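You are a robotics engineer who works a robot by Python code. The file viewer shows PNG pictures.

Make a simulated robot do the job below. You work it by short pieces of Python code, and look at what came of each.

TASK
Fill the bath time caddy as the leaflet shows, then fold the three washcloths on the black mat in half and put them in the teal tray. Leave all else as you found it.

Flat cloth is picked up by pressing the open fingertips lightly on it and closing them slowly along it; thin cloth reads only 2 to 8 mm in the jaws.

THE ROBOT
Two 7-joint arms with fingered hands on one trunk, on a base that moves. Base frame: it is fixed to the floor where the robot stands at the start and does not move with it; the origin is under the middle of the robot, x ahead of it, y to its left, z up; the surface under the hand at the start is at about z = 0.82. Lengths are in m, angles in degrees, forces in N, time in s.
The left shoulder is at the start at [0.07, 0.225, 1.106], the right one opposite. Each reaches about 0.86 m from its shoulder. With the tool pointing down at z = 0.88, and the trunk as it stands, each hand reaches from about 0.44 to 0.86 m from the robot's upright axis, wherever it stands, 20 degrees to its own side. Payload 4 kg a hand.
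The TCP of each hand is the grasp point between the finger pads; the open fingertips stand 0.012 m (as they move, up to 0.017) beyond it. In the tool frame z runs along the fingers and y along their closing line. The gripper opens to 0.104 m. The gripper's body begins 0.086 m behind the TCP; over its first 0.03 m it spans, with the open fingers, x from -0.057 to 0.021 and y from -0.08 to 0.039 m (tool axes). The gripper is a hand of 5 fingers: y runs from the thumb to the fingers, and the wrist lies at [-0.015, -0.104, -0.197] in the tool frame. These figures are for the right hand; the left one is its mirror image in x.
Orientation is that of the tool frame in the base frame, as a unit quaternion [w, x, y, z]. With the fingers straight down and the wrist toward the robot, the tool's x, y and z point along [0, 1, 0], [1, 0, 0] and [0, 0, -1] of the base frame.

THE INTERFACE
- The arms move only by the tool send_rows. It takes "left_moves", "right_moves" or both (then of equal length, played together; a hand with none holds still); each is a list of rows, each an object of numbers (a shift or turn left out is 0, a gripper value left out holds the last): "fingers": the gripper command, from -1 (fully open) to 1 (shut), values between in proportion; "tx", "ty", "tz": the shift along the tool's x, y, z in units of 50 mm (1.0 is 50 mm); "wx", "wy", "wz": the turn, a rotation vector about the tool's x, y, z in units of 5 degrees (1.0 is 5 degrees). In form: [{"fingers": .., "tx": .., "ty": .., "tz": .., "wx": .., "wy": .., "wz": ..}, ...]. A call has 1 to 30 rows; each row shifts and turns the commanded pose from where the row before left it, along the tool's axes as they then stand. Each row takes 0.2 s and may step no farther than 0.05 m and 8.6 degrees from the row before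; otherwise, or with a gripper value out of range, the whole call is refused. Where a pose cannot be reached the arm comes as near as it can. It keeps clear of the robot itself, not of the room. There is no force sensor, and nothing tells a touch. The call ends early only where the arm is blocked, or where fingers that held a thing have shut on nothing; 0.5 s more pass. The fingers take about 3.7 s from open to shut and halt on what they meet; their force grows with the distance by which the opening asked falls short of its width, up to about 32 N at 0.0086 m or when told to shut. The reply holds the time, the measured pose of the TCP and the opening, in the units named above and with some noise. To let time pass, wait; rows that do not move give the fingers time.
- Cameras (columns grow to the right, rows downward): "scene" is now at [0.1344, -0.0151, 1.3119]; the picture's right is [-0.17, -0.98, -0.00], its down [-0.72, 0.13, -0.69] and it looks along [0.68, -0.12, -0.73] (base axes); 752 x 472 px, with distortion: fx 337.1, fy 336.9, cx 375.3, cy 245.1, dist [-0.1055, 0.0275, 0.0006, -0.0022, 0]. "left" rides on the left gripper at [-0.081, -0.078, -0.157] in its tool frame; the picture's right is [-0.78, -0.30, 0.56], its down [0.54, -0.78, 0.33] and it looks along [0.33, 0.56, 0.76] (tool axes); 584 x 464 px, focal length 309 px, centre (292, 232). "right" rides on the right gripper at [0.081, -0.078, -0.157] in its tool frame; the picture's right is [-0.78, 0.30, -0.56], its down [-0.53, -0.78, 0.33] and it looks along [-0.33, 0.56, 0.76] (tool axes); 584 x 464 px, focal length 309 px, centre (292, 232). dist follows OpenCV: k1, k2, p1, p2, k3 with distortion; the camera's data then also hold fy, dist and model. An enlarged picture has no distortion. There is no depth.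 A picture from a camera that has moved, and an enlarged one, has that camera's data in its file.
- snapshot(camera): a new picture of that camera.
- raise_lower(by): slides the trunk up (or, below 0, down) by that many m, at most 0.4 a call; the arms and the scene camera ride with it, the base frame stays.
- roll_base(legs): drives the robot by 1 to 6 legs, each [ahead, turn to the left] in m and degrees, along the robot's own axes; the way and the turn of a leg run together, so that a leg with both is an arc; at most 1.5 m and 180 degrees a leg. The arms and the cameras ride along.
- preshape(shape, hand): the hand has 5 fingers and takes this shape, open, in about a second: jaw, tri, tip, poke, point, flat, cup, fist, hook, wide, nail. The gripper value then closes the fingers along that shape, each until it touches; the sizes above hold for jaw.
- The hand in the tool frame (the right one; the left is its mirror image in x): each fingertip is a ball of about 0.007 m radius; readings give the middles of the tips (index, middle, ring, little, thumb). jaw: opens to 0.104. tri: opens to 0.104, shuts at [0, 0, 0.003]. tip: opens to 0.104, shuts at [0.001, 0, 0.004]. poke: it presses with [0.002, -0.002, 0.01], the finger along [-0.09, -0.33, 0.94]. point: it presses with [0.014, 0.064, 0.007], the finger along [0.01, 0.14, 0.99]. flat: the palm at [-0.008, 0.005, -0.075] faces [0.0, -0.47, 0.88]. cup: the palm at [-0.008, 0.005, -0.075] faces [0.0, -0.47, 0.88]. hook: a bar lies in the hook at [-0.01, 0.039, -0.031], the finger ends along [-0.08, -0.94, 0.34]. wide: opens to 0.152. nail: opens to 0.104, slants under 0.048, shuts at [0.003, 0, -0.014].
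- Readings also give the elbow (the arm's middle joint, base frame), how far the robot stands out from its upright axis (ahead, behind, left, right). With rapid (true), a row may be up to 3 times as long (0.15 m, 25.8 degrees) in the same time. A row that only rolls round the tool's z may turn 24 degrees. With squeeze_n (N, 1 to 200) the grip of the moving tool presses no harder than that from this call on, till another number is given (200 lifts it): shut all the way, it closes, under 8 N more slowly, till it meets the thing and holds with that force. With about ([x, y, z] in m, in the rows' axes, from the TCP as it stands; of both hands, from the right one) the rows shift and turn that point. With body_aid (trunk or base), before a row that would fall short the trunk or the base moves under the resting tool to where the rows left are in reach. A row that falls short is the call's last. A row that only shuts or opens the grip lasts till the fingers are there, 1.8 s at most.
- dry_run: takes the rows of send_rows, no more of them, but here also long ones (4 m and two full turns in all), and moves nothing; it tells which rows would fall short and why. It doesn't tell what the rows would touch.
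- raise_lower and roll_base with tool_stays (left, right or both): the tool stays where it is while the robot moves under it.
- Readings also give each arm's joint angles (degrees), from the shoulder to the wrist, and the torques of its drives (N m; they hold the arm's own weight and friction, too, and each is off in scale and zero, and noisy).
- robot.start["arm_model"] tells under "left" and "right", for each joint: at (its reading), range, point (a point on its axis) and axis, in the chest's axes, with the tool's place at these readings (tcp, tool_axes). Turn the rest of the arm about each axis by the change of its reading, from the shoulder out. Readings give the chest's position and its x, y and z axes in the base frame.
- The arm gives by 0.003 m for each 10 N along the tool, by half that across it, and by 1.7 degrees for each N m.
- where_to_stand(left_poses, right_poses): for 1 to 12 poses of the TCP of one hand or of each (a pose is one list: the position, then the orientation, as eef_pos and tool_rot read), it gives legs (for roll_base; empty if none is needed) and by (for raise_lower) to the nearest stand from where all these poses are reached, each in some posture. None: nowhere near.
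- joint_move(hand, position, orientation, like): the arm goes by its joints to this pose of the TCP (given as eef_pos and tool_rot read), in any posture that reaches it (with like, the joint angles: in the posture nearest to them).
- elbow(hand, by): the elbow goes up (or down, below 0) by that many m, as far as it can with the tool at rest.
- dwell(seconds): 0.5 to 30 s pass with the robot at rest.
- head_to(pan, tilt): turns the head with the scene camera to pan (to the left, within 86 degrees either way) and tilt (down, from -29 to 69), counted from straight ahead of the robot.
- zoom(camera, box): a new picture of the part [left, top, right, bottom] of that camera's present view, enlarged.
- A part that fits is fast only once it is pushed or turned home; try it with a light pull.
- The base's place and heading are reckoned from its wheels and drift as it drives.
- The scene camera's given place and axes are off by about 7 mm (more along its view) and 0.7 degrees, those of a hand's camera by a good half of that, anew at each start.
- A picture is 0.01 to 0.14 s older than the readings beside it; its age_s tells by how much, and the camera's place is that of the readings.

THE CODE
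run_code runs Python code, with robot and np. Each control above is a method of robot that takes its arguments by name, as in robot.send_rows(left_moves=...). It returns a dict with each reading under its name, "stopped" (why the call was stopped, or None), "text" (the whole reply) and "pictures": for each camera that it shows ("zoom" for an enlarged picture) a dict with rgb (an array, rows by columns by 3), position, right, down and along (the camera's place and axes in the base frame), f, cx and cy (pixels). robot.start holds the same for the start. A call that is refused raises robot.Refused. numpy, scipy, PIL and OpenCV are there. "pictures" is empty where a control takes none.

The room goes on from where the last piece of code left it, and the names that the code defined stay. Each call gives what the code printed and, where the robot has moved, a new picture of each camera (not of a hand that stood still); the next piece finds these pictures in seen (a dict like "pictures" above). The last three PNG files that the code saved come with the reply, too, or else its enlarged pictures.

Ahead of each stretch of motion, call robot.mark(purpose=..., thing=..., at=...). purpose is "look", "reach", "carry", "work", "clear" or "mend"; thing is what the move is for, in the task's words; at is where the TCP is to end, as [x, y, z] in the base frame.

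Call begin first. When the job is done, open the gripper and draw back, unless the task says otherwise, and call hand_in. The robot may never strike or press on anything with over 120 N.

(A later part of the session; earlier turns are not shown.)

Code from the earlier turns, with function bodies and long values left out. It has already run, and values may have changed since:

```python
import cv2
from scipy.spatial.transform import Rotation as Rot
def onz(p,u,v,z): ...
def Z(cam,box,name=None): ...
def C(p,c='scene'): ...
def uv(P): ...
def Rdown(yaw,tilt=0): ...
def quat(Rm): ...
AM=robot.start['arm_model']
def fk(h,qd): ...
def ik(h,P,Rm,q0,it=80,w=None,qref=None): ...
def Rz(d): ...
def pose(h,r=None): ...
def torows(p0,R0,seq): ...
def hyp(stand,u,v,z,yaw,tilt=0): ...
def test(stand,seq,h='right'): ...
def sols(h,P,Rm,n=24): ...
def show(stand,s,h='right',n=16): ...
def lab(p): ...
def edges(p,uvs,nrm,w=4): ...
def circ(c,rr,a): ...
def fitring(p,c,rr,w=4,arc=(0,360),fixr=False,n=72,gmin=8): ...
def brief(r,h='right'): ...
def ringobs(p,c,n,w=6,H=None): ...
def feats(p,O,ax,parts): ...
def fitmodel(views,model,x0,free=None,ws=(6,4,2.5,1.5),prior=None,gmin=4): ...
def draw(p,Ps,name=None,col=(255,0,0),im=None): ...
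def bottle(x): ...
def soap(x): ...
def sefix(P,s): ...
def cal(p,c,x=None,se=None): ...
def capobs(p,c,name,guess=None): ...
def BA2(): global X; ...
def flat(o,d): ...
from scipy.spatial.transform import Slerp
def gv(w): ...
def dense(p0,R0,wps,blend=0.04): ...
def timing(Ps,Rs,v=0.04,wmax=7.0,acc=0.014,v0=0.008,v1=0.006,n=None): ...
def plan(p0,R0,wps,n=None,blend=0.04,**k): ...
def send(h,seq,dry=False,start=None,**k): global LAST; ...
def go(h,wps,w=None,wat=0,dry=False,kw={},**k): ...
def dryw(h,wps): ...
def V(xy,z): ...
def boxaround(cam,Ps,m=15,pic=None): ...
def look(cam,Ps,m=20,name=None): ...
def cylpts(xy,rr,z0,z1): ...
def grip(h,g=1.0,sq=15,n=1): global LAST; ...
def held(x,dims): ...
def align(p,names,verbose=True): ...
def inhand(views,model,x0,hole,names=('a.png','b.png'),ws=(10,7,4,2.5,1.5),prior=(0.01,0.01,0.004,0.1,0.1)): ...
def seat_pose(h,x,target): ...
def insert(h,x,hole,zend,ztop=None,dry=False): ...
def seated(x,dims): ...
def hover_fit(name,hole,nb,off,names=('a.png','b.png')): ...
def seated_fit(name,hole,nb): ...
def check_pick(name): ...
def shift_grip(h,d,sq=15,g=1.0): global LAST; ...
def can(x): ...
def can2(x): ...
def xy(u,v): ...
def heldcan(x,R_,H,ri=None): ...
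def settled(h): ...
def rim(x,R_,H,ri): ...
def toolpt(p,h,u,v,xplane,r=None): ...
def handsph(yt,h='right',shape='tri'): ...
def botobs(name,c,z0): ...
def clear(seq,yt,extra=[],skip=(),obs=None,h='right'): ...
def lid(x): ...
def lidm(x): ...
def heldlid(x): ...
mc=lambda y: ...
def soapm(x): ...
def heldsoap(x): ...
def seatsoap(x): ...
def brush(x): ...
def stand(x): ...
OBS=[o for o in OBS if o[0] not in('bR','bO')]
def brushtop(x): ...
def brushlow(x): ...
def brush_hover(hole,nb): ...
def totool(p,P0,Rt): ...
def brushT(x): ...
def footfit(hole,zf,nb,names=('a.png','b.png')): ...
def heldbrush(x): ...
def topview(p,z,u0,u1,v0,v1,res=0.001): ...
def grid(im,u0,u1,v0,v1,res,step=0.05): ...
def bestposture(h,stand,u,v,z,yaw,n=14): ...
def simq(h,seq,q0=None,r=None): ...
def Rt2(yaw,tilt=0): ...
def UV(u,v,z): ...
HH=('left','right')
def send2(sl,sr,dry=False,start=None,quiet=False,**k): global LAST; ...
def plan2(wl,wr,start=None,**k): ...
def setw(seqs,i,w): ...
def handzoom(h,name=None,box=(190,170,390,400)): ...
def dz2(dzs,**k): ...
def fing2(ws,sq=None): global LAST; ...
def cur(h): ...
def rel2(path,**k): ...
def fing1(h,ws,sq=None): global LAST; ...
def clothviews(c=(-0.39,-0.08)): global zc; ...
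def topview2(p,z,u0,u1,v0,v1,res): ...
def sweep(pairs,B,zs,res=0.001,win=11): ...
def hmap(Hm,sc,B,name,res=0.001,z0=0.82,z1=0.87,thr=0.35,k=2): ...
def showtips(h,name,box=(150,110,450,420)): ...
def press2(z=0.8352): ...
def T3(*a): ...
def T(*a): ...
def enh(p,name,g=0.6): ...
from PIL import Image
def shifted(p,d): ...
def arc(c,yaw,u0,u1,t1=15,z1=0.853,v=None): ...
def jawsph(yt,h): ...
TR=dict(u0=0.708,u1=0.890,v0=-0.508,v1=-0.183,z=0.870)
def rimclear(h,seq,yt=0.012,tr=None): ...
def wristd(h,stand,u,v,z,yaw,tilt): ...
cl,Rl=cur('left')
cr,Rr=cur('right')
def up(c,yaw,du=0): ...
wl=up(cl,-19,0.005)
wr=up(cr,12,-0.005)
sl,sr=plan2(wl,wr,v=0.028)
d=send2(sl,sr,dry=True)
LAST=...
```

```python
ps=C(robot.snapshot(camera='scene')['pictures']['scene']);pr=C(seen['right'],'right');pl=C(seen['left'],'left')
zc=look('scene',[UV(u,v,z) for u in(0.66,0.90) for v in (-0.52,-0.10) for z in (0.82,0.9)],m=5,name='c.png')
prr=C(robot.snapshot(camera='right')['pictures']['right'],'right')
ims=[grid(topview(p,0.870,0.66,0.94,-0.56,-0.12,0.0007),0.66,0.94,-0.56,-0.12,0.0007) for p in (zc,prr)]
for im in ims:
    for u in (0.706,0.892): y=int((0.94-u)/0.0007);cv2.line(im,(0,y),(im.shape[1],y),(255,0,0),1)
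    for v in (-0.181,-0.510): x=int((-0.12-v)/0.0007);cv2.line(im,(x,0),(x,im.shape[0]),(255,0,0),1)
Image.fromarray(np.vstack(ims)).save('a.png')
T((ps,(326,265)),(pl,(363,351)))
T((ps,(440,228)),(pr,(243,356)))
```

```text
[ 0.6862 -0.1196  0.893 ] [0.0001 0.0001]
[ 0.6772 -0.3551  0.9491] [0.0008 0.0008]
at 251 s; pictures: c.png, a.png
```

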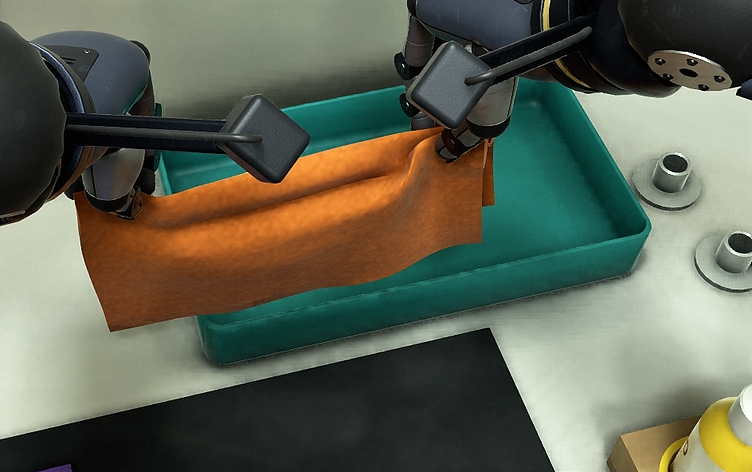

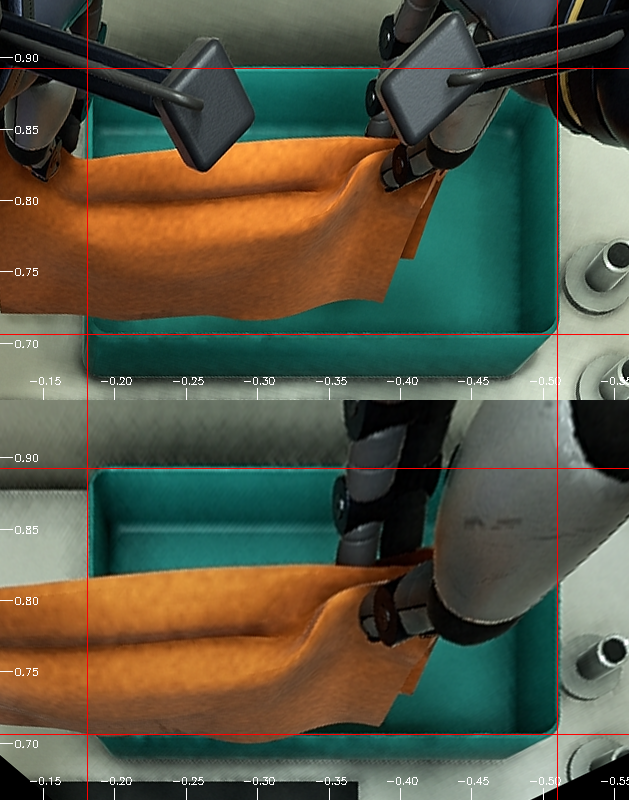

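```python
def lay(v,yaw,u0,u1,zt,z1,t1=4):
    return [(UV(u0,v,1.025),Rt2(yaw,14),0.05),(UV(u0,v,zt),Rt2(yaw,14),0.02),(UV(u0-0.014,v,zt-0.035),Rt2(yaw,12),0.03),(UV(u1+0.04,v,z1+0.02),Rt2(yaw,8),0.04),(UV(u1,v,z1),Rt2(yaw,t1))]
wl=lay(-0.247,-19,0.868,0.765,0.955,0.862);wr=lay(-0.428,12,0.868,0.775,0.935,0.858)
def plan2sync(wl,wr,start=None,blend=0.04,**k):
    """both hands pass their waypoints at the same time: plan the left, map the right by the same spline parameter"""
    st=start or {h:pose(h) for h in HH}
    sl=plan(*st['left'],wl,**k);n=len(sl)
    Pl=np.array([st['left'][0]]+[w[0] for w in wl]);Pr=np.array([st['right'][0]]+[w[0] for w in wr])
    Rr=Rot.from_matrix([st['right'][1]]+[w[1] for w in wr]);slp=Slerp(np.arange(len(Pr)),Rr)
    ts=np.linspace(0,len(Pl)-1,2000);L=np.array([np.interp(ts,np.arange(len(Pl)),Pl[:,j]) for j in range(3)]).T
    D=np.array([np.interp(ts,np.arange(len(Pl)),(Pr-Pl)[:,j]) for j in range(3)]).T
    sr=[];i0=0
    for s in sl:
        i=i0+int(np.argmin(np.linalg.norm(L[i0:i0+900]-s[0],axis=1)));i0=i
        sr.append([s[0]+D[i],slp(ts[i]).as_matrix(),None])
    sr[-1]=[wr[-1][0],wr[-1][1],None]
    return sl,sr
sl,sr=plan2sync(wl,wr,v=0.02,acc=0.006,v0=0.005,v1=0.005)
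for a,b in zip(sl,sr): print(np.round([*uv(a[0]),a[0][2]],3),np.round([*uv(b[0]),b[0][2]],3))
print(send2(sl,sr,dry=True));print(rimclear('left',sl,0.02),rimclear('right',sr,0.02),clear(sr,0.01))
print(simq('left',sl[:12]),simq('right',sr[:12]),simq('left',sl),simq('right',sr))
```

```text
[ 0.699 -0.15   1.031] [ 0.701 -0.331  1.03 ]
[ 0.711 -0.157  1.03 ] [ 0.712 -0.338  1.03 ]
[ 0.727 -0.166  1.03 ] [ 0.728 -0.347  1.029]
[ 0.744 -0.176  1.029] [ 0.745 -0.357  1.029]
[ 0.761 -0.186  1.029] [ 0.762 -0.367  1.028]
[ 0.778 -0.195  1.028] [ 0.779 -0.376  1.028]
[ 0.795 -0.205  1.027] [ 0.795 -0.386  1.027]
[ 0.812 -0.215  1.027] [ 0.812 -0.396  1.027]
[ 0.829 -0.224  1.026] [ 0.829 -0.405  1.026]
[ 0.845 -0.234  1.023] [ 0.846 -0.415  1.023]
[ 0.86  -0.243  1.014] [ 0.86  -0.424  1.011]
[ 0.868 -0.247  0.996] [ 0.868 -0.428  0.988]
[ 0.868 -0.247  0.977] [ 0.868 -0.428  0.963]
[ 0.867 -0.247  0.957] [ 0.867 -0.428  0.938]
[ 0.861 -0.247  0.939] [ 0.861 -0.428  0.919]
[ 0.851 -0.247  0.922] [ 0.852 -0.428  0.902]
[ 0.838 -0.247  0.908] [ 0.841 -0.428  0.893]
[ 0.822 -0.247  0.896] [ 0.829 -0.428  0.886]
[ 0.806 -0.247  0.884] [ 0.816 -0.428  0.88 ]
[ 0.792 -0.247  0.876] [ 0.802 -0.428  0.872]
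[ 0.78  -0.247  0.869] [ 0.79  -0.428  0.865]
[ 0.771 -0.247  0.865] [ 0.781 -0.428  0.861]
[ 0.765 -0.247  0.862] [ 0.775 -0.428  0.858]
every row is in reach
{'front': (0.008, 22), 'left': (0.019, 22), 'wall': (0.019, 12)} {'front': (0.014, 22), 'back': (0.026, 16), 'wall': (0.023, 12)} {}
(array([ 75.,  -4., -89.,  54.,  35., -48.,  59.]), np.float64(0.0), array([0.56, 0.07, 1.2 ])) (array([ 51.,  48., -52.,  79.,  54., -42.,  14.]), np.float64(0.0), array([ 0.43, -0.57,  1.15])) (array([ 63.,  -3., -95.,  61.,  28., -53.,  68.]), np.float64(0.0), array([0.53, 0.08, 1.14])) (array([ 37.,  51., -55.,  84.,  47., -39.,  21.]), np.float64(0.0), array([ 0.38, -0.58,  1.12]))
at 251 s; pictures: scene
```

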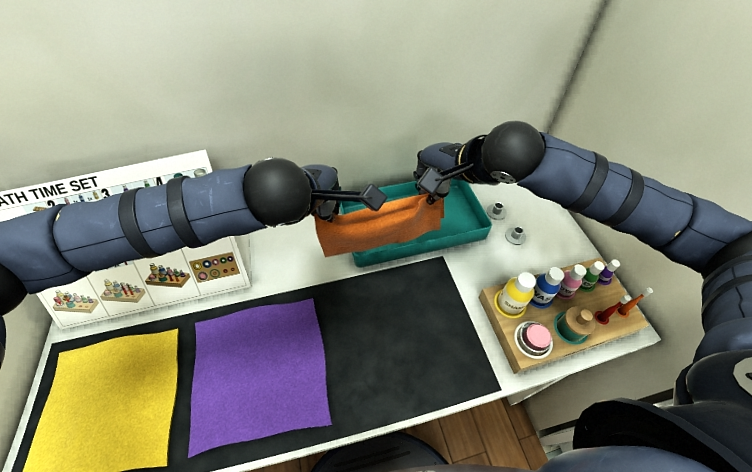

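```python
robot.mark(purpose='carry',thing='orange washcloth',at=[float(x) for x in wr[-1][0]])
send2(sl,sr)
def trayviews(name='c.png'):
    global zc
    zc=look('scene',[UV(u,v,z) for u in(0.70,0.90) for v in (-0.51,-0.18) for z in (0.82,0.87)],m=3);enh(zc,name,0.8)
trayviews()
```

```text
t 255.9 stopped None chest [0.154, -0.1341, 1.2867] rows 23
  left [ 0.7658 -0.2472  0.8618] err [ 0.7 -0.3 -0.2] w 0.0042 q [ 63.  -3. -95.  62.  28. -53.  68.] E [0.54 0.08 1.14] tq [15.26, -0.79, 4.74, 1.55, -0.61, -0.16, -0.12]
  right [ 0.7758 -0.427   0.8574] err [ 1.   0.8 -0.6] w 0.0061 q [ 37.  51. -54.  84.  46. -39.  22.] E [ 0.38 -0.58  1.12] tq [12.64, 6.61, 6.24, 1.98, -0.38, 0.44, -0.05]
at 256 s; pictures: scene, right, left, c.png
```

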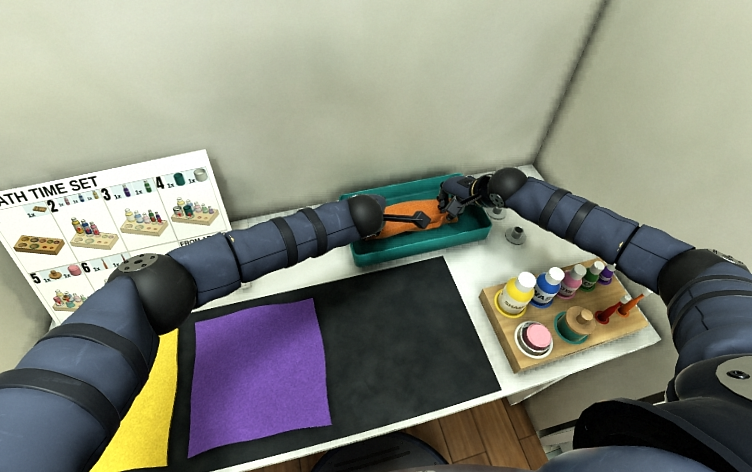

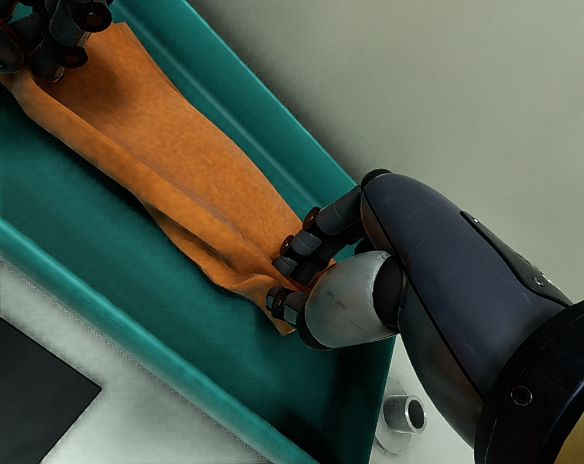

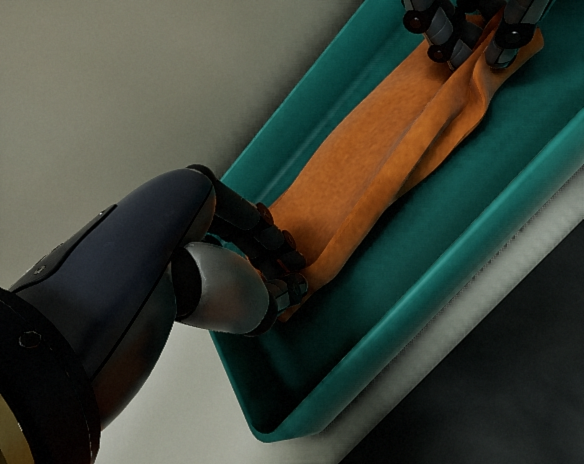

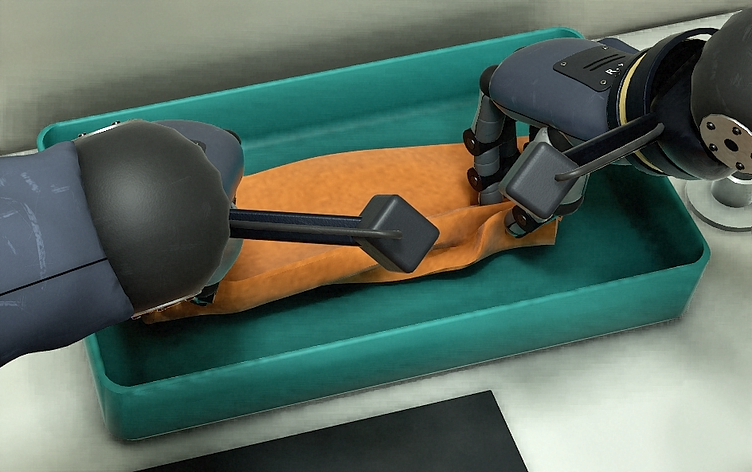

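```python
for n,q,z in [('far',(245,177),0.834),('far',(330,155),0.834),('far',(460,144),0.834),('farR',(528,138),0.834),('nearR',(555,243),0.832),('near',(420,275),0.832),('near',(230,312),0.85),('nearL',(145,322),0.85)]:
    X=onz(zc,*q,z);print(n,np.round(uv(X),4))
z1=C(Z('right',(200,230,350,350),None),'right');enh(z1,'a.png',0.6)
z3=C(Z('left',(430,0,570,112),None),'left');enh(z3,'b.png',0.6)
z4=C(Z('right',(40,0,200,128),None),'right');enh(z4,'c.png',0.6)
```

```text
far [ 0.8568 -0.2966]
far [ 0.8605 -0.3497]
far [ 0.8489 -0.4268]
farR [ 0.843  -0.4674]
nearR [ 0.7653 -0.4526]
near [ 0.7633 -0.3714]
near [ 0.7528 -0.2589]
nearL [ 0.7581 -0.2137]
at 256 s; pictures: a.png, b.png, c.png
```

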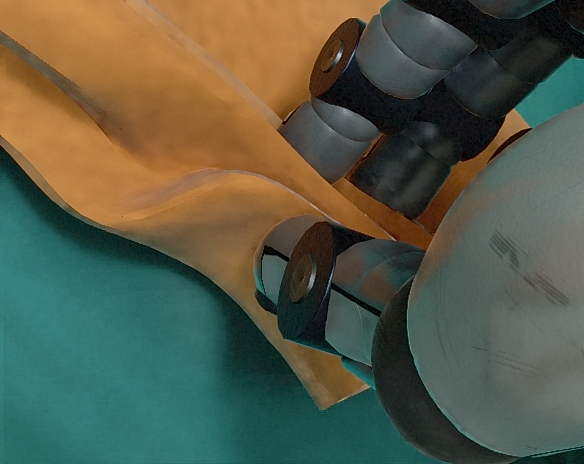

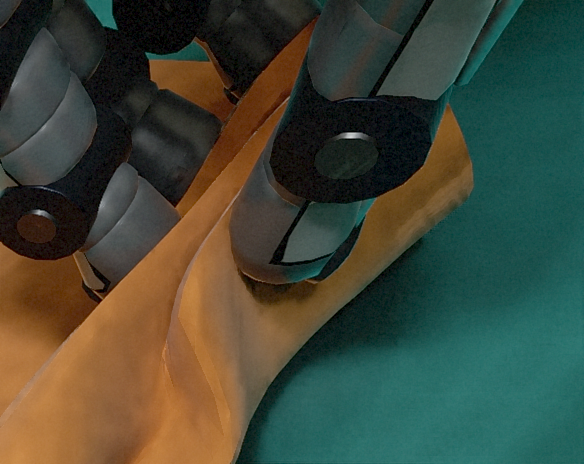

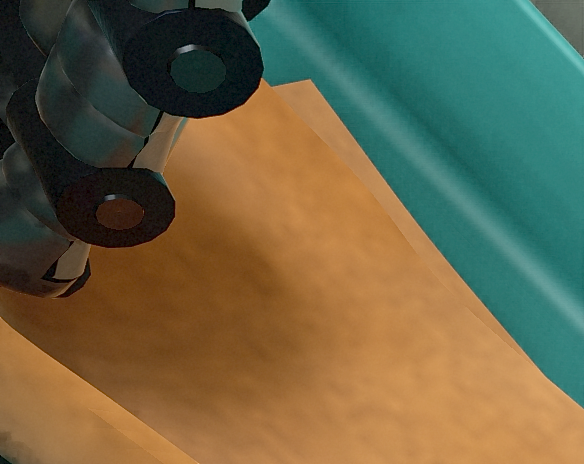

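```python
cl,Rl=cur('left');cr,Rr=cur('right')
def off(c,yaw,ve):
    return [(UV(c[0]-0.008,c[1],c[2]+0.012),Rt2(yaw,3),0.01),(UV(c[0]-0.025,c[1],c[2]+0.04),Rt2(yaw,3),0.02),(UV(0.70,c[1]+0.02,0.945),Rt2(yaw,2),0.04),(UV(0.61,ve,0.95),Rt2(yaw,1.5))]
wl=off(cl,-19,-0.10);wr=off(cr,12,-0.30)
sl,sr=plan2sync(wl,wr,v=0.035,acc=0.008,v0=0.004,v1=0.01)
print(rimclear('left',sl,0.022),rimclear('right',sr,0.022),clear(sr,0.035))
d=send2(sl,sr,dry=True);print(d)
if 'every row' in d:
    robot.mark(purpose='clear',thing='orange washcloth',at=[float(x) for x in wr[-1][0]])
    fing2([0.03])
    sl,sr=plan2sync(wl,wr,v=0.035,acc=0.008,v0=0.004,v1=0.01);setw((sl,sr),5,0.056)
    send2(sl,sr);trayviews()
```

```text
{'front': (0.009, 0), 'left': (0.022, 0)} {'front': (0.012, 0)} {}
every row is in reach
t 257.1 None
  left [ 0.766  -0.2471  0.8616] w 0.0306 [[-0.0058, 0.0229, 0.0035], [0.0109, 0.0231, 0.0039], [0.0278, 0.0218, -0.0002], [0.0431, 0.0244, -0.0125], [0.0001, -0.0238, 0.0032]]
  right [ 0.7761 -0.4279  0.8573] w 0.0315 [[0.0057, 0.0214, 0.0044], [-0.0117, 0.0222, 0.004], [-0.0283, 0.0228, 0.0], [-0.0423, 0.0245, -0.0119], [-0.0008, -0.0235, 0.0028]]
t 260.0 stopped None chest [0.154, -0.1339, 1.2875] rows 12
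  left [ 0.6097 -0.0994  0.9492] err [-0.2  0.7 -0.8] w 0.0549 q [ 66.  29. -95. 122.  26. -79.  80.] E [0.51 0.26 1.16] tq [12.34, 0.59, 5.74, 2.21, -0.78, 0.27, 0.01]
  right [ 0.6096 -0.2996  0.951 ] err [-0.3  0.5  1. ] w 0.0555 q [ 30.  58. -54. 132.  27. -71.  54.] E [ 0.35 -0.6   1.13] tq [8.9, 4.48, 5.07, 3.55, -0.58, 0.3, 0.04]
at 260 s; pictures: scene, right, left, c.png
```

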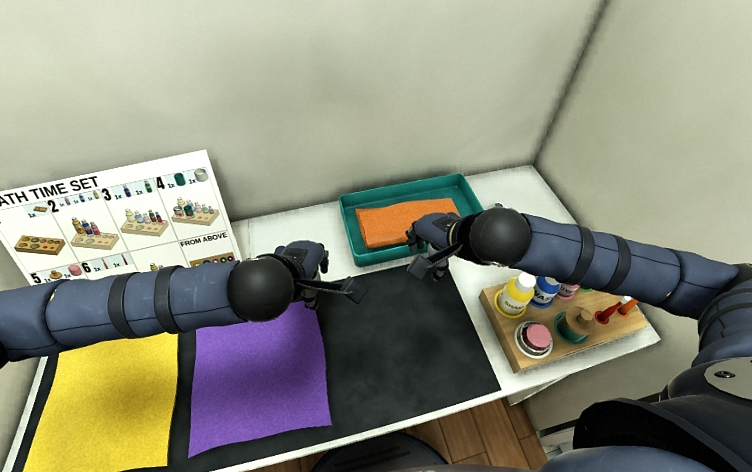

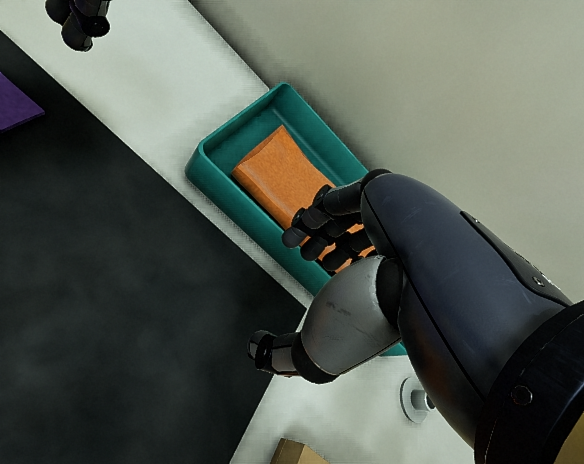

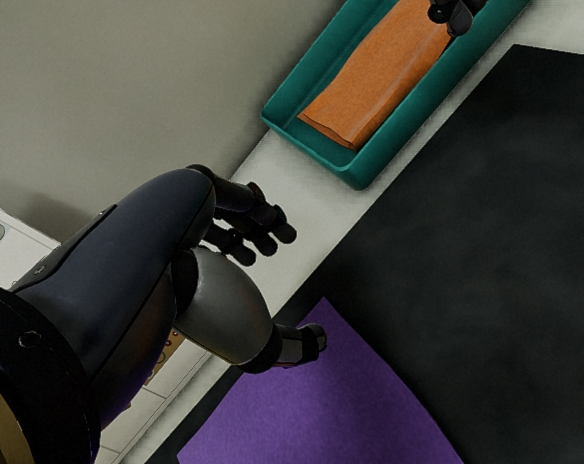

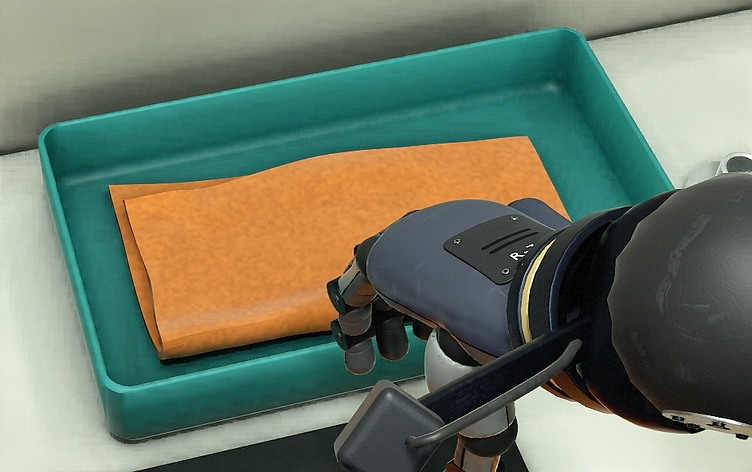

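```python
for n,q,z in [('botL',(109,185),0.829),('topL',(124,199),0.835),('far',(330,155),0.835),('farR',(527,137),0.834),('nearL',(160,358),0.835),('near',(330,328),0.835)]:
    X=onz(zc,*q,z);print(n,np.round(uv(X),4))
ps=C(robot.snapshot(camera='scene')['pictures']['scene'])
im=grid(topview(ps,0.8275,0.36,0.72,-0.14,0.52,0.0008),0.36,0.72,-0.14,0.52,0.0008)
Image.fromarray(im).save('a.png')
for n,q in dict(pNL=(188,458),pNR=(331,425),pFL=(195,323),yNR=(167,464),yFR=(178,329)).items():
    print(n,np.round(uv(onz(ps,*q,0.827)),4))
pl=C(seen['left'],'left')
for n,q in dict(pFR=(324,297),pFL=(177,456)).items():
    print(n,np.round(uv(onz(pl,*q,0.827)),4))
for st in [(0.172,-0.107,0,0.18),(0.172,-0.107,10,0.18),(0.172,-0.107,18,0.18),(0.172,-0.107,26,0.18),(0.172,-0.107,34,0.18)]:
    print(st)
    for h,v,yaw in(('left',0.143,-12),('right',-0.039,22)):
        print('  P',h,bestposture(h,st,0.533,v,0.836,yaw,n=8))
    if st[2]>15:
      for h,v,yaw in(('left',0.428,0),('right',0.246,34)):
        print('  Y',h,bestposture(h,st,0.533,v,0.836,yaw,n=8))
print(AM['left']['range'],AM['right']['range'])
```

```text
botL [ 0.8758 -0.2189]
topL [ 0.8578 -0.2241]
far [ 0.8597 -0.3492]
farR [ 0.8441 -0.4671]
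nearL [ 0.7438 -0.2177]
near [ 0.7393 -0.3111]
pNL [0.4044 0.1799]
pNR [ 0.4006 -0.0689]
pFL [0.6576 0.1737]
yNR [0.4028 0.2158]
yFR [0.6524 0.2094]
pFR [ 0.6541 -0.0773]
pFL [0.6564 0.1746]
(0.172, -0.107, 0, 0.18)
  P left d=0.324 W=[ 0.26  0.29 -0.25] q=[  4.  67. -52. 127.   7. -49.  62.] E=[0.26 0.42 1.14]
  P right d=0.402 W=[ 0.27  0.02 -0.25] q=[ 45.  15. -97. 110.   7. -80.  80.] E=[ 0.47 -0.4   1.06]
(0.172, -0.107, 10, 0.18)
  P left d=0.348 W=[ 0.31  0.24 -0.25] q=[ -0.  46. -36. 122.  18. -57.  29.] E=[0.18 0.35 1.05]
  P right d=0.375 W=[ 0.27 -0.03 -0.25] q=[ -2.   9. -48. 116. -17. -78.  37.] E=[ 0.29 -0.35  0.96]
(0.172, -0.107, 18, 0.18)
  P left d=0.370 W=[ 0.34  0.19 -0.25] q=[ 25.  47. -64. 117.  20. -54.  40.] E=[0.2  0.38 1.08]
  P right d=0.354 W=[ 0.26 -0.07 -0.25] q=[ -6.  13. -43. 120. -19. -79.  41.] E=[ 0.31 -0.36  0.96]
  Y left d=0.480 W=[ 0.41  0.44 -0.25] q=[ 21.  65. -46.  90.  64. -32.   2.] E=[0.14 0.43 1.15]
  Y right d=0.558 W=[ 0.36  0.18 -0.25] q=[ 38. -16. -76.  66.   0. -73.  63.] E=[ 0.46 -0.14  1.04]
(0.172, -0.107, 26, 0.18)
  P left d=0.395 W=[ 0.36  0.14 -0.25] q=[ 17.  32. -50. 111.  23. -61.  18.] E=[0.15 0.31 1.01]
  P right d=0.333 W=[ 0.25 -0.1  -0.25] q=[ -4.  24. -47. 125. -17. -83.  56.] E=[ 0.38 -0.39  0.98]
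  Y left d=0.500 W=[ 0.47  0.38 -0.25] q=[ 35.  55. -56.  85.  64. -37.  -3.] E=[0.13 0.42 1.13]
  Y right d=0.534 W=[ 0.38  0.13 -0.25] q=[ 45.  -6. -83.  75.   8. -77.  75.] E=[ 0.52 -0.13  1.06]
(0.172, -0.107, 34, 0.18)
  P left d=0.420 W=[ 0.38  0.09 -0.25] q=[ 35.  30. -71. 105.  27. -56.  26.] E=[0.17 0.34 1.05]
  P right d=0.313 W=[ 0.23 -0.14 -0.25] q=[  58.   41. -118.  129.    5.  -91.  120.] E=[ 0.65 -0.3   1.14]
  Y left d=0.524 W=[ 0.52  0.31 -0.25] q=[ 52.  46. -76.  78.  70. -34.  -4.] E=[0.14 0.41 1.14]
  Y right d=0.509 W=[ 0.39  0.08 -0.25] q=[  60.    3. -100.   82.   23.  -76.   96.] E=[ 0.59 -0.09  1.12]
[[-66.0, 170.0], [-23.0, 147.0], [-147.0, 147.0], [2.0, 144.0], [-164.0, 164.0], [-115.0, 115.0], [-172.0, 172.0]] [[-66.0, 170.0], [-23.0, 147.0], [-147.0, 147.0], [2.0, 144.0], [-164.0, 164.0], [-115.0, 115.0], [-172.0, 172.0]]
at 260 s; pictures: a.png
```

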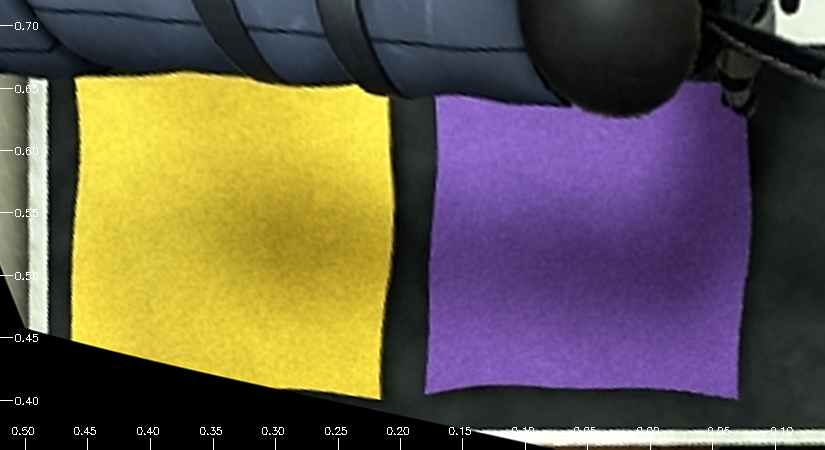

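```python
UM=0.532
wl=[(UV(0.56,0.08,0.93),Rt2(-16,2.5),0.06),(UV(UM,0.146,0.885),Rt2(-16,2.5),0.03),(UV(UM,0.146,0.853),Rt2(-16,2.5))]
wr=[(UV(0.56,-0.115,0.93),Rt2(16,2.5),0.06),(UV(UM,-0.043,0.885),Rt2(16,2.5),0.03),(UV(UM,-0.043,0.853),Rt2(16,2.5))]
sl,sr=plan2sync(wl,wr,v=0.04)
d=send2(sl,sr,dry=True);print(d,clear(sr,0.035),simq('left',sl),simq('right',sr))
def handgap(sl,sr,yt=0.035):
    A=jawsph(yt,'left');B=jawsph(yt,'right');m=9
    for a,b in zip(sl,sr):
        Wa=a[0]+A[:,:3]@a[1].T;Wb=b[0]+B[:,:3]@b[1].T
        m=min(m,(np.linalg.norm(Wa[:,None]-Wb[None],axis=2)-A[:,3,None]-B[None,:,3]).min())
    return round(m,4)
print(handgap(sl,sr))
```

```text
every row is in reach {} (array([  51.,   74., -105.,  129.,   -4.,  -44.,   84.]), np.float64(0.0), array([0.32, 0.43, 1.22])) (array([ 26.,  14., -79., 112.,  -8., -86.,  66.]), np.float64(0.0002), array([ 0.39, -0.39,  1.  ]))
0.0141
at 260 s; pictures: scene
```

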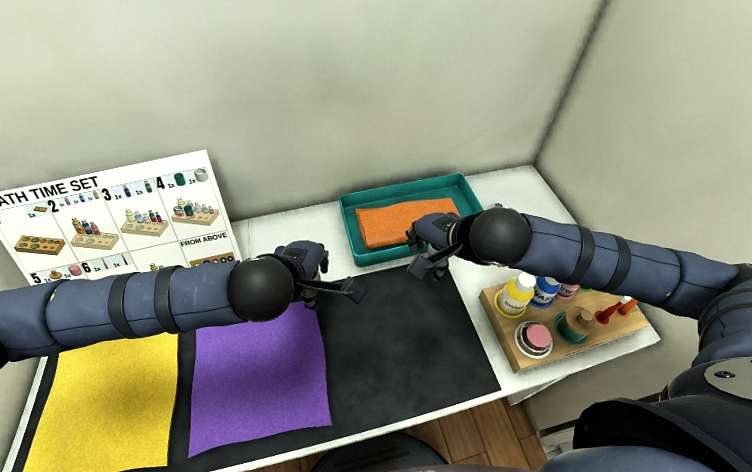

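```python
def armclear(h,seq,r=None):
    r=LAST if r is None else r;q=np.array(r[h+'_joint angles']);Cp=np.array(r['chest position']);Cr=np.array(r['chest axes']).T;best={};Es=[]
    for k,s in enumerate(seq):
        q,e,pts=ik(h,Cr.T@(s[0]-Cp),Cr.T@s[1],q);E=Cp+Cr@pts[3];W=s[0]+s[1]@np.array([-0.015 if h=='right' else 0.015,-0.104,-0.197]);Sh=Cp+Cr@pts[1]
        P=np.array([E*(1-t)+W*t for t in np.linspace(0,1,8)]+[E*(1-t)+Sh*t for t in np.linspace(0,1,6)]);rr=np.r_[np.linspace(0.062,0.05,8),np.full(6,0.062)]
        U=np.array([uv(p) for p in P]);Es.append([*uv(E),E[2]])
        ds={'wallL':(0.505-U[:,1]-rr).min(),'wallR':(U[:,1]+0.775-rr).min(),'table':(P[:,2]-0.83-rr).min()}
        for n,c,r0,zt in OBS:
            dr=np.linalg.norm(P[:,:2]-c,axis=1)-r0;dz=P[:,2]-zt
            ds[n]=(np.where((dr>0)&(dz>0),np.hypot(dr,dz),np.maximum(dr,dz))-rr).min()
        for n,d in ds.items():
            if d<best.get(n,(9,))[0]: best[n]=(round(float(d),3),k)
    return {n:v for n,v in best.items() if v[0]<0.05},np.round(Es[-1],2),np.round(q)
print(armclear('left',sl));print(armclear('right',sr))
```

```text
({'wallL': (0.01, 8)}, array([0.32, 0.43, 1.22]), array([  51.,   74., -105.,  129.,   -4.,  -44.,   84.]))
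({}, array([ 0.39, -0.39,  1.  ]), array([ 26.,  14., -79., 112.,  -8., -86.,  66.]))
at 260 s; pictures: none, as the robot has not moved
```

```python
robot.mark(purpose='reach',thing='purple washcloth',at=[float(x) for x in UV(UM,-0.043,0.835)])
send2(sl,sr);print(LAST['stands out'])
trayviews()
pl=C(robot.snapshot(camera='left')['pictures']['left'],'left');pr=C(robot.snapshot(camera='right')['pictures']['right'],'right')
ims=[grid(topview(p,0.8275,0.38,0.70,-0.12,0.22,0.0008),0.38,0.70,-0.12,0.22,0.0008) for p in (pl,pr)]
Image.fromarray(np.hstack(ims)).save('a.png')
```

```text
t 262.6 stopped None chest [0.154, -0.1337, 1.2874] rows 11
  left [0.5325 0.1461 0.8536] err [ 0.5 -0.   0.6] w 0.0549 q [  50.   75. -104.  129.   -3.  -44.   83.] E [0.32 0.43 1.22] tq [5.57, 4.56, 4.07, 2.69, -0.69, 0.11, -0.01]
  right [ 0.5306 -0.0439  0.8523] err [-1.6 -0.7 -0.7] w 0.0555 q [ 26.  14. -79. 112.  -7. -86.  66.] E [ 0.39 -0.39  1.  ] tq [7.83, -3.99, 3.33, 5.35, -0.71, 0.4, 0.07]
[0.43, 0.27, 0.61, 0.35]
at 263 s; pictures: scene, right, left, c.png, a.png
```

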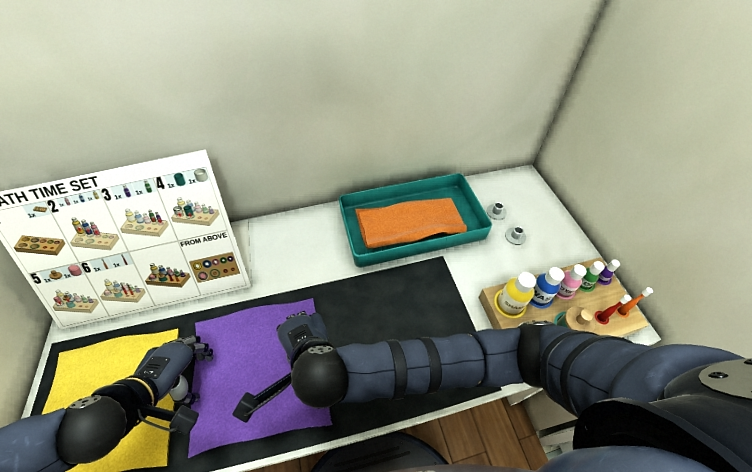

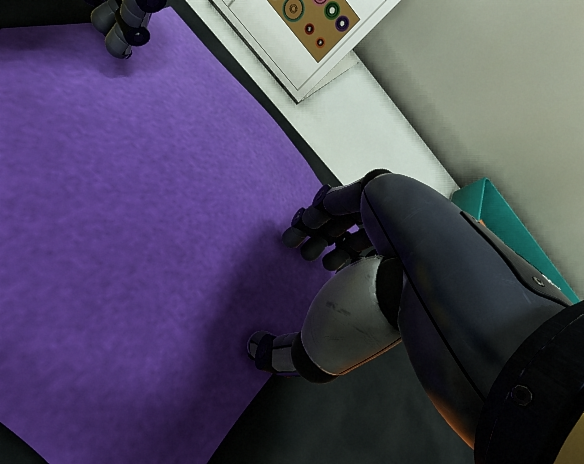

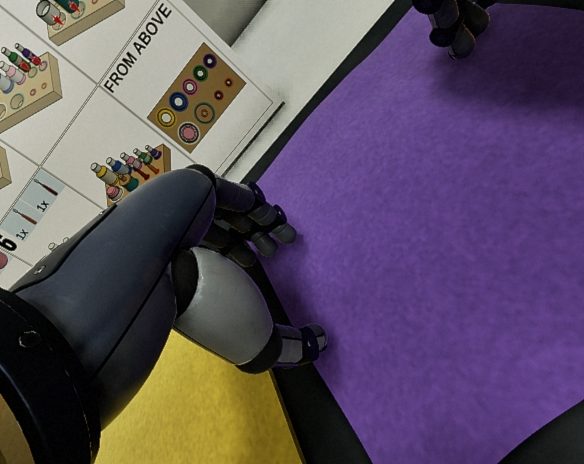

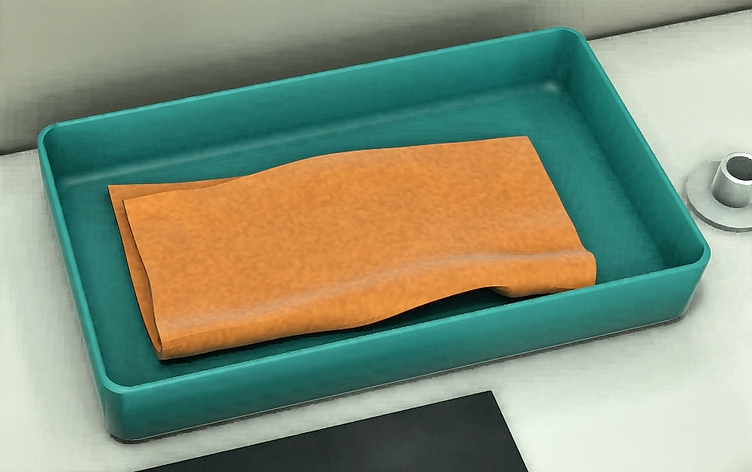

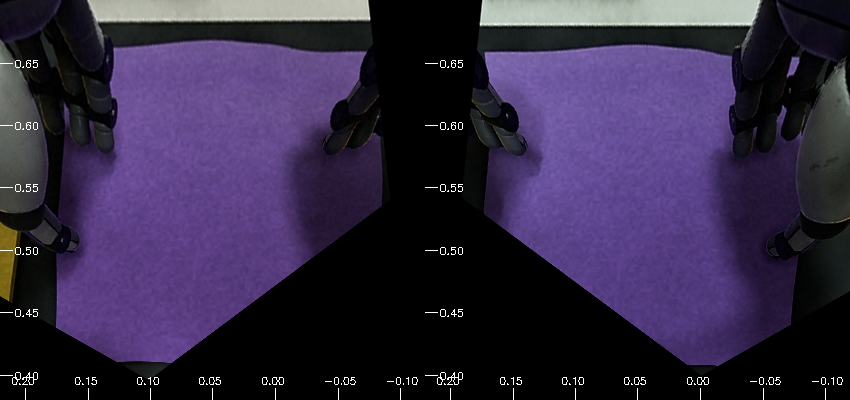

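```python
def pressto(pl_,pr_,yl,yr,tilt=2.5,z=0.835):
    S=[]
    for (u,v),y in((pl_,yl),(pr_,yr)):
        S.append([[UV(u,v,q),Rt2(y,tilt),None] for q in(0.845,0.839,z)])
    return send2(*S)
pressto((0.535,0.145),(0.533,-0.044),-16,16)
robot.mark(purpose='work',thing='purple washcloth',at=[float(x) for x in UV(0.533,-0.044,0.835)])
fing2([0.051,0.046,0.041,0.036,0.031,0.026],20)
def tv(u0,u1,v0,v1,name='a.png',res=0.0008):
    pl=C(robot.snapshot(camera='left')['pictures']['left'],'left');pr=C(robot.snapshot(camera='right')['pictures']['right'],'right')
    ims=[grid(topview(p,0.8275,u0,u1,v0,v1,res),u0,u1,v0,v1,res) for p in (pl,pr)]
    im=np.hstack(ims);Image.fromarray((255*(im/255.)**0.75).astype(np.uint8)).save(name)
tv(0.38,0.70,-0.12,0.22)
```

```text
t 263.9 stopped None chest [0.153, -0.1341, 1.2875] rows 3
  left [0.5349 0.144  0.8376] err [-0.2 -1.   2.6] w 0.0553 q [  48.   72. -104.  126.   -5.  -44.   85.] E [0.33 0.42 1.2 ] tq [5.05, 4.59, 2.54, 2.38, -0.09, -0.03, -0.1]
  right [ 0.533  -0.0436  0.838 ] err [0.  0.4 3. ] w 0.0553 q [ 26.  14. -80. 110.  -8. -84.  66.] E [ 0.39 -0.39  1.  ] tq [6.3, -3.0, 2.17, 4.16, -0.34, 0.05, 0.08]
t 267.8 None
  left [0.5351 0.1445 0.8358] w 0.0213 [[-0.0059, 0.0129, 0.002], [0.0107, 0.0175, 0.0028], [0.028, 0.0161, -0.0002], [0.0416, 0.0174, -0.0119], [-0.0005, -0.0035, -0.0016]]
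  right [ 0.5336 -0.0442  0.836 ] w 0.0217 [[0.0057, 0.015, 0.003], [-0.0104, 0.0175, 0.0025], [-0.0282, 0.0161, -0.0001], [-0.0422, 0.0176, -0.0117], [0.0021, -0.0038, -0.0011]]
at 268 s; pictures: scene, right, left, a.png
```

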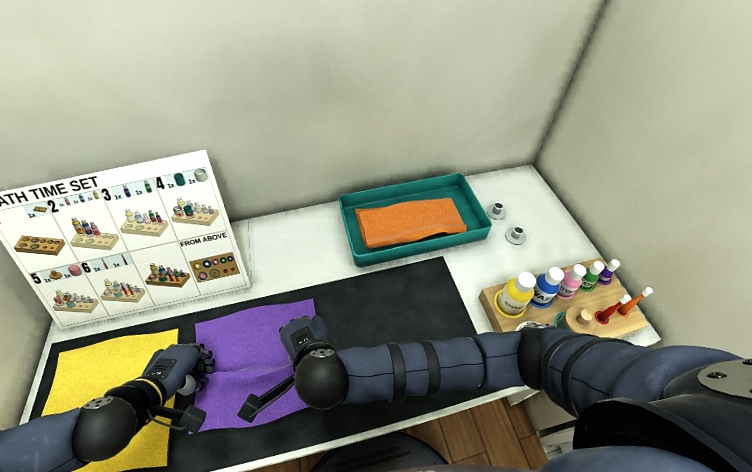

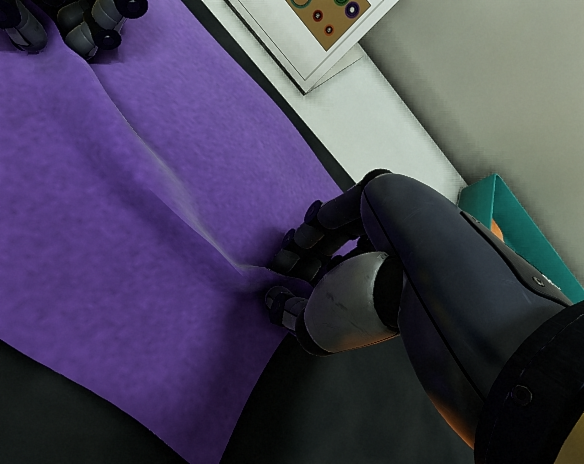

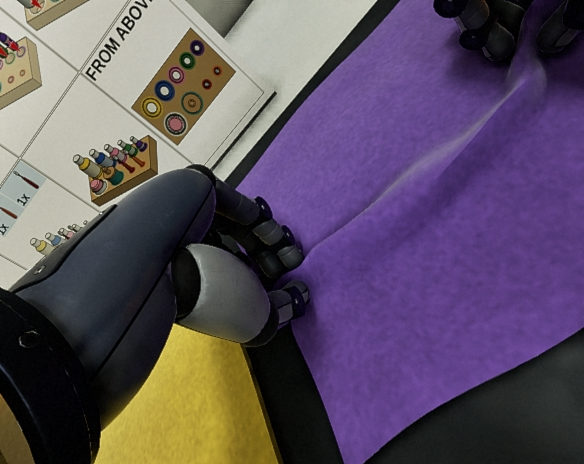

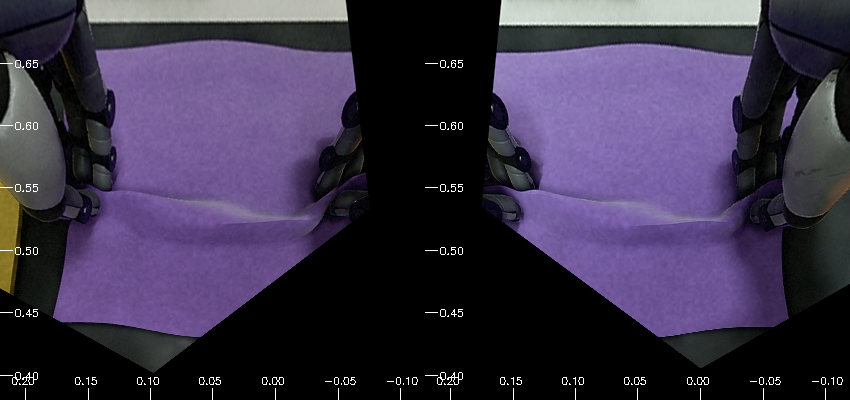

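```python
fing2([0.019,0.013,0],20)
tv(0.38,0.70,-0.12,0.22,'c.png')
enh(handzoom('left'),'a.png',0.6);enh(handzoom('right'),'b.png',0.6)
```

```text
t 269.7 None
  left [0.5351 0.1447 0.8359] w 0.0118 [[-0.0072, 0.0114, 0.0025], [0.0115, 0.0123, 0.0023], [0.0275, 0.0108, 0.0002], [0.0427, 0.0126, -0.0125], [-0.001, -0.0025, -0.0007]]
  right [ 0.5334 -0.0442  0.8364] w 0.0112 [[0.0058, 0.013, 0.0034], [-0.0112, 0.0131, 0.0037], [-0.0277, 0.0105, 0.0001], [-0.0434, 0.0103, -0.0123], [0.0009, -0.0042, 0.0001]]
at 270 s; pictures: scene, right, left, c.png, a.png, b.png
```

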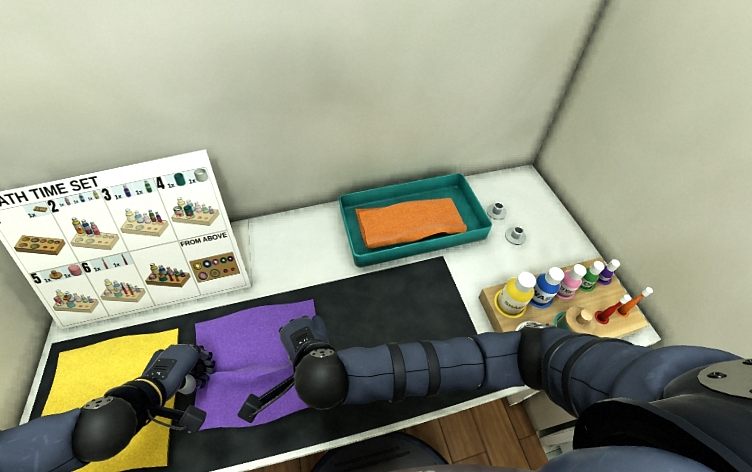

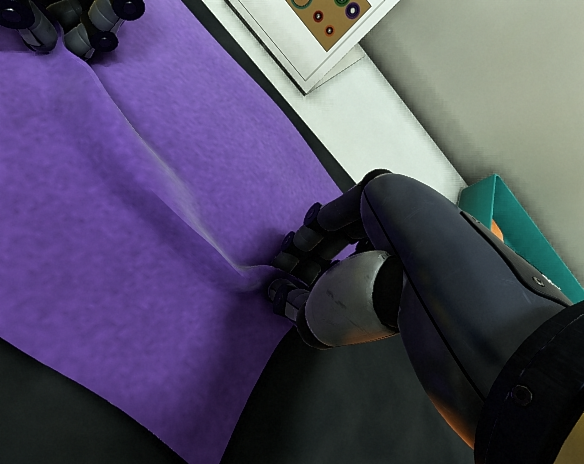

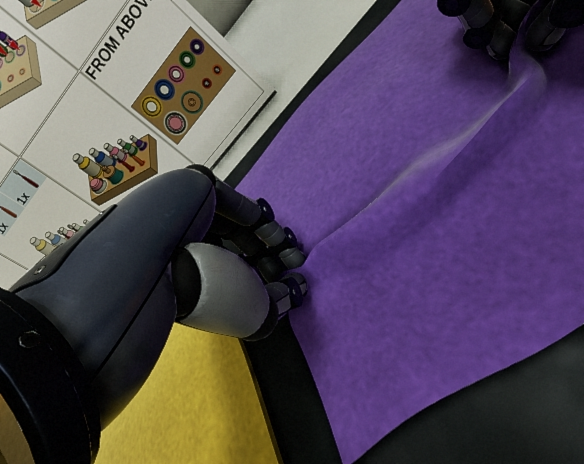

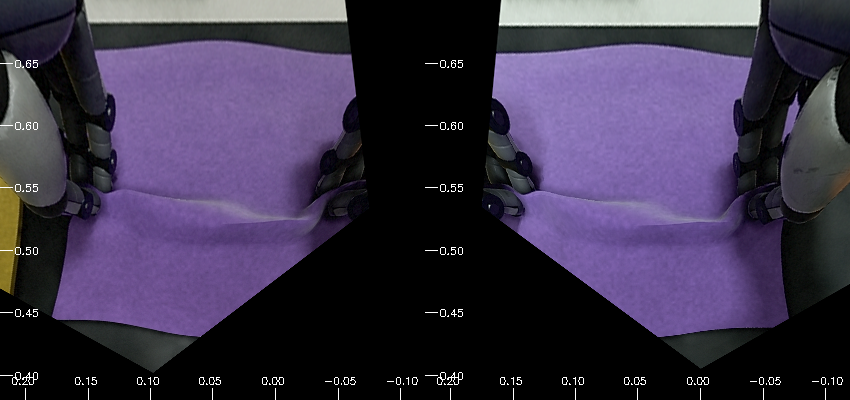

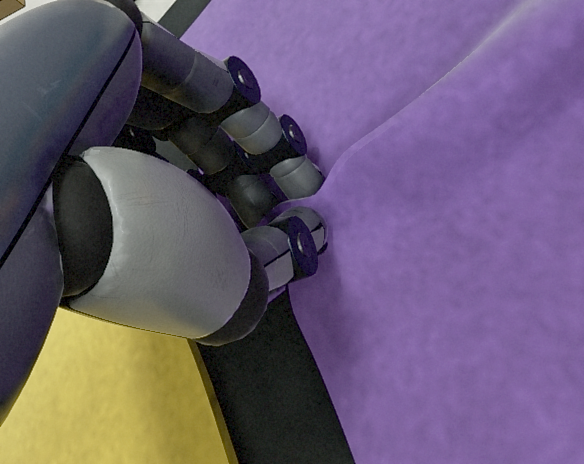

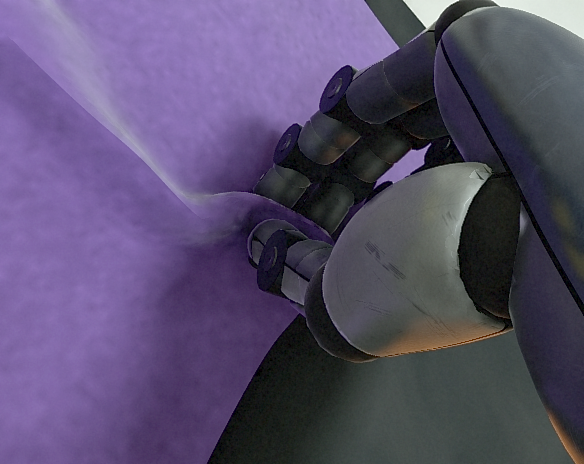

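```python
cl,Rl=cur('left');cr,Rr=cur('right')
def lift(c,yaw,y2):
    return [(UV(c[0]+0.004,c[1]-0.002,0.862),Rt2(yaw,2.5),0.015),(UV(0.575,c[1]-0.03,0.95),Rt2(yaw,3),0.04),(UV(0.61,c[1]-0.12,1.025),Rt2((yaw+y2)/2,5),0.06),(UV(0.66,c[1]-0.30,1.045),Rt2(y2,8))]
wl=lift(cl,-16,-18);wr=lift(cr,16,14)
sl,sr=plan2sync(wl,wr,v=0.028,acc=0.005,v0=0.003,v1=0.005)
print(len(sl),send2(sl,sr,dry=True),handgap(sl,sr,0.01),clear(sr,0.01))
print(armclear('left',sl),armclear('right',sr))
print([simq('left',sl[:k])[2][1] for k in range(1,12)])
```

```text
21 every row is in reach 0.0138 {}
({'wallL': (0.013, 3)}, array([0.55, 0.21, 1.22]), array([ 78.,  20., -89., 116.,  34., -83.,  80.])) ({'yellowcap': (0.049, 7)}, array([ 0.34, -0.62,  1.15]), array([ 30.,  62., -34., 130.,  43., -69.,  40.]))
[np.float64(0.43), np.float64(0.43), np.float64(0.43), np.float64(0.43), np.float64(0.43), np.float64(0.43), np.float64(0.42), np.float64(0.42), np.float64(0.41), np.float64(0.39), np.float64(0.38)]
at 270 s; pictures: scene
```

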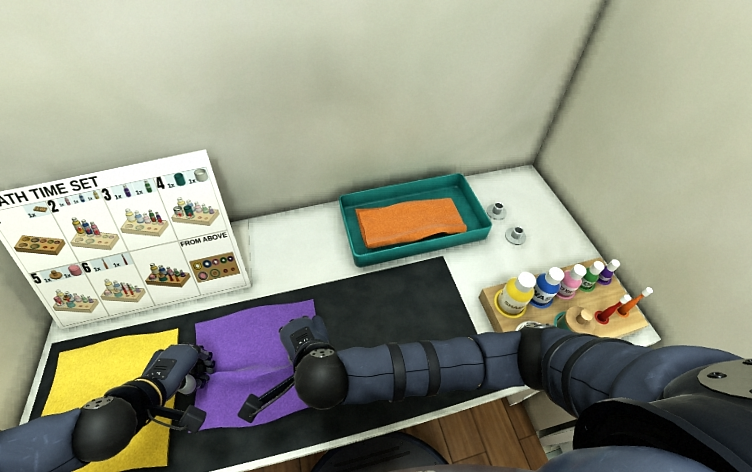

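```python
robot.mark(purpose='carry',thing='purple washcloth',at=[float(x) for x in UV(0.835,-0.435,0.872)])
send2(sl,sr)
zc=look('scene',[UV(u,v,z) for u in(0.60,0.72) for v in (-0.40,-0.10) for z in (0.88,1.05)],m=5);enh(zc,'c.png',0.7)
```

```text
t 274.4 stopped None chest [0.1541, -0.1342, 1.2871] rows 21
  left [ 0.6598 -0.1552  1.044 ] err [-0.2  0.  -1. ] w 0.0067 q [ 79.  20. -91. 116.  35. -82.  81.] E [0.55 0.21 1.23] tq [13.74, 0.45, 6.39, 0.89, -1.15, 0.34, 0.05]
  right [ 0.6608 -0.3448  1.0435] err [ 0.7 -0.8 -1.5] w 0.0047 q [ 31.  62. -35. 130.  43. -70.  40.] E [ 0.34 -0.62  1.15] tq [8.85, 5.98, 6.04, 2.59, -0.57, 0.64, 0.08]
at 275 s; pictures: scene, right, left, c.png
```

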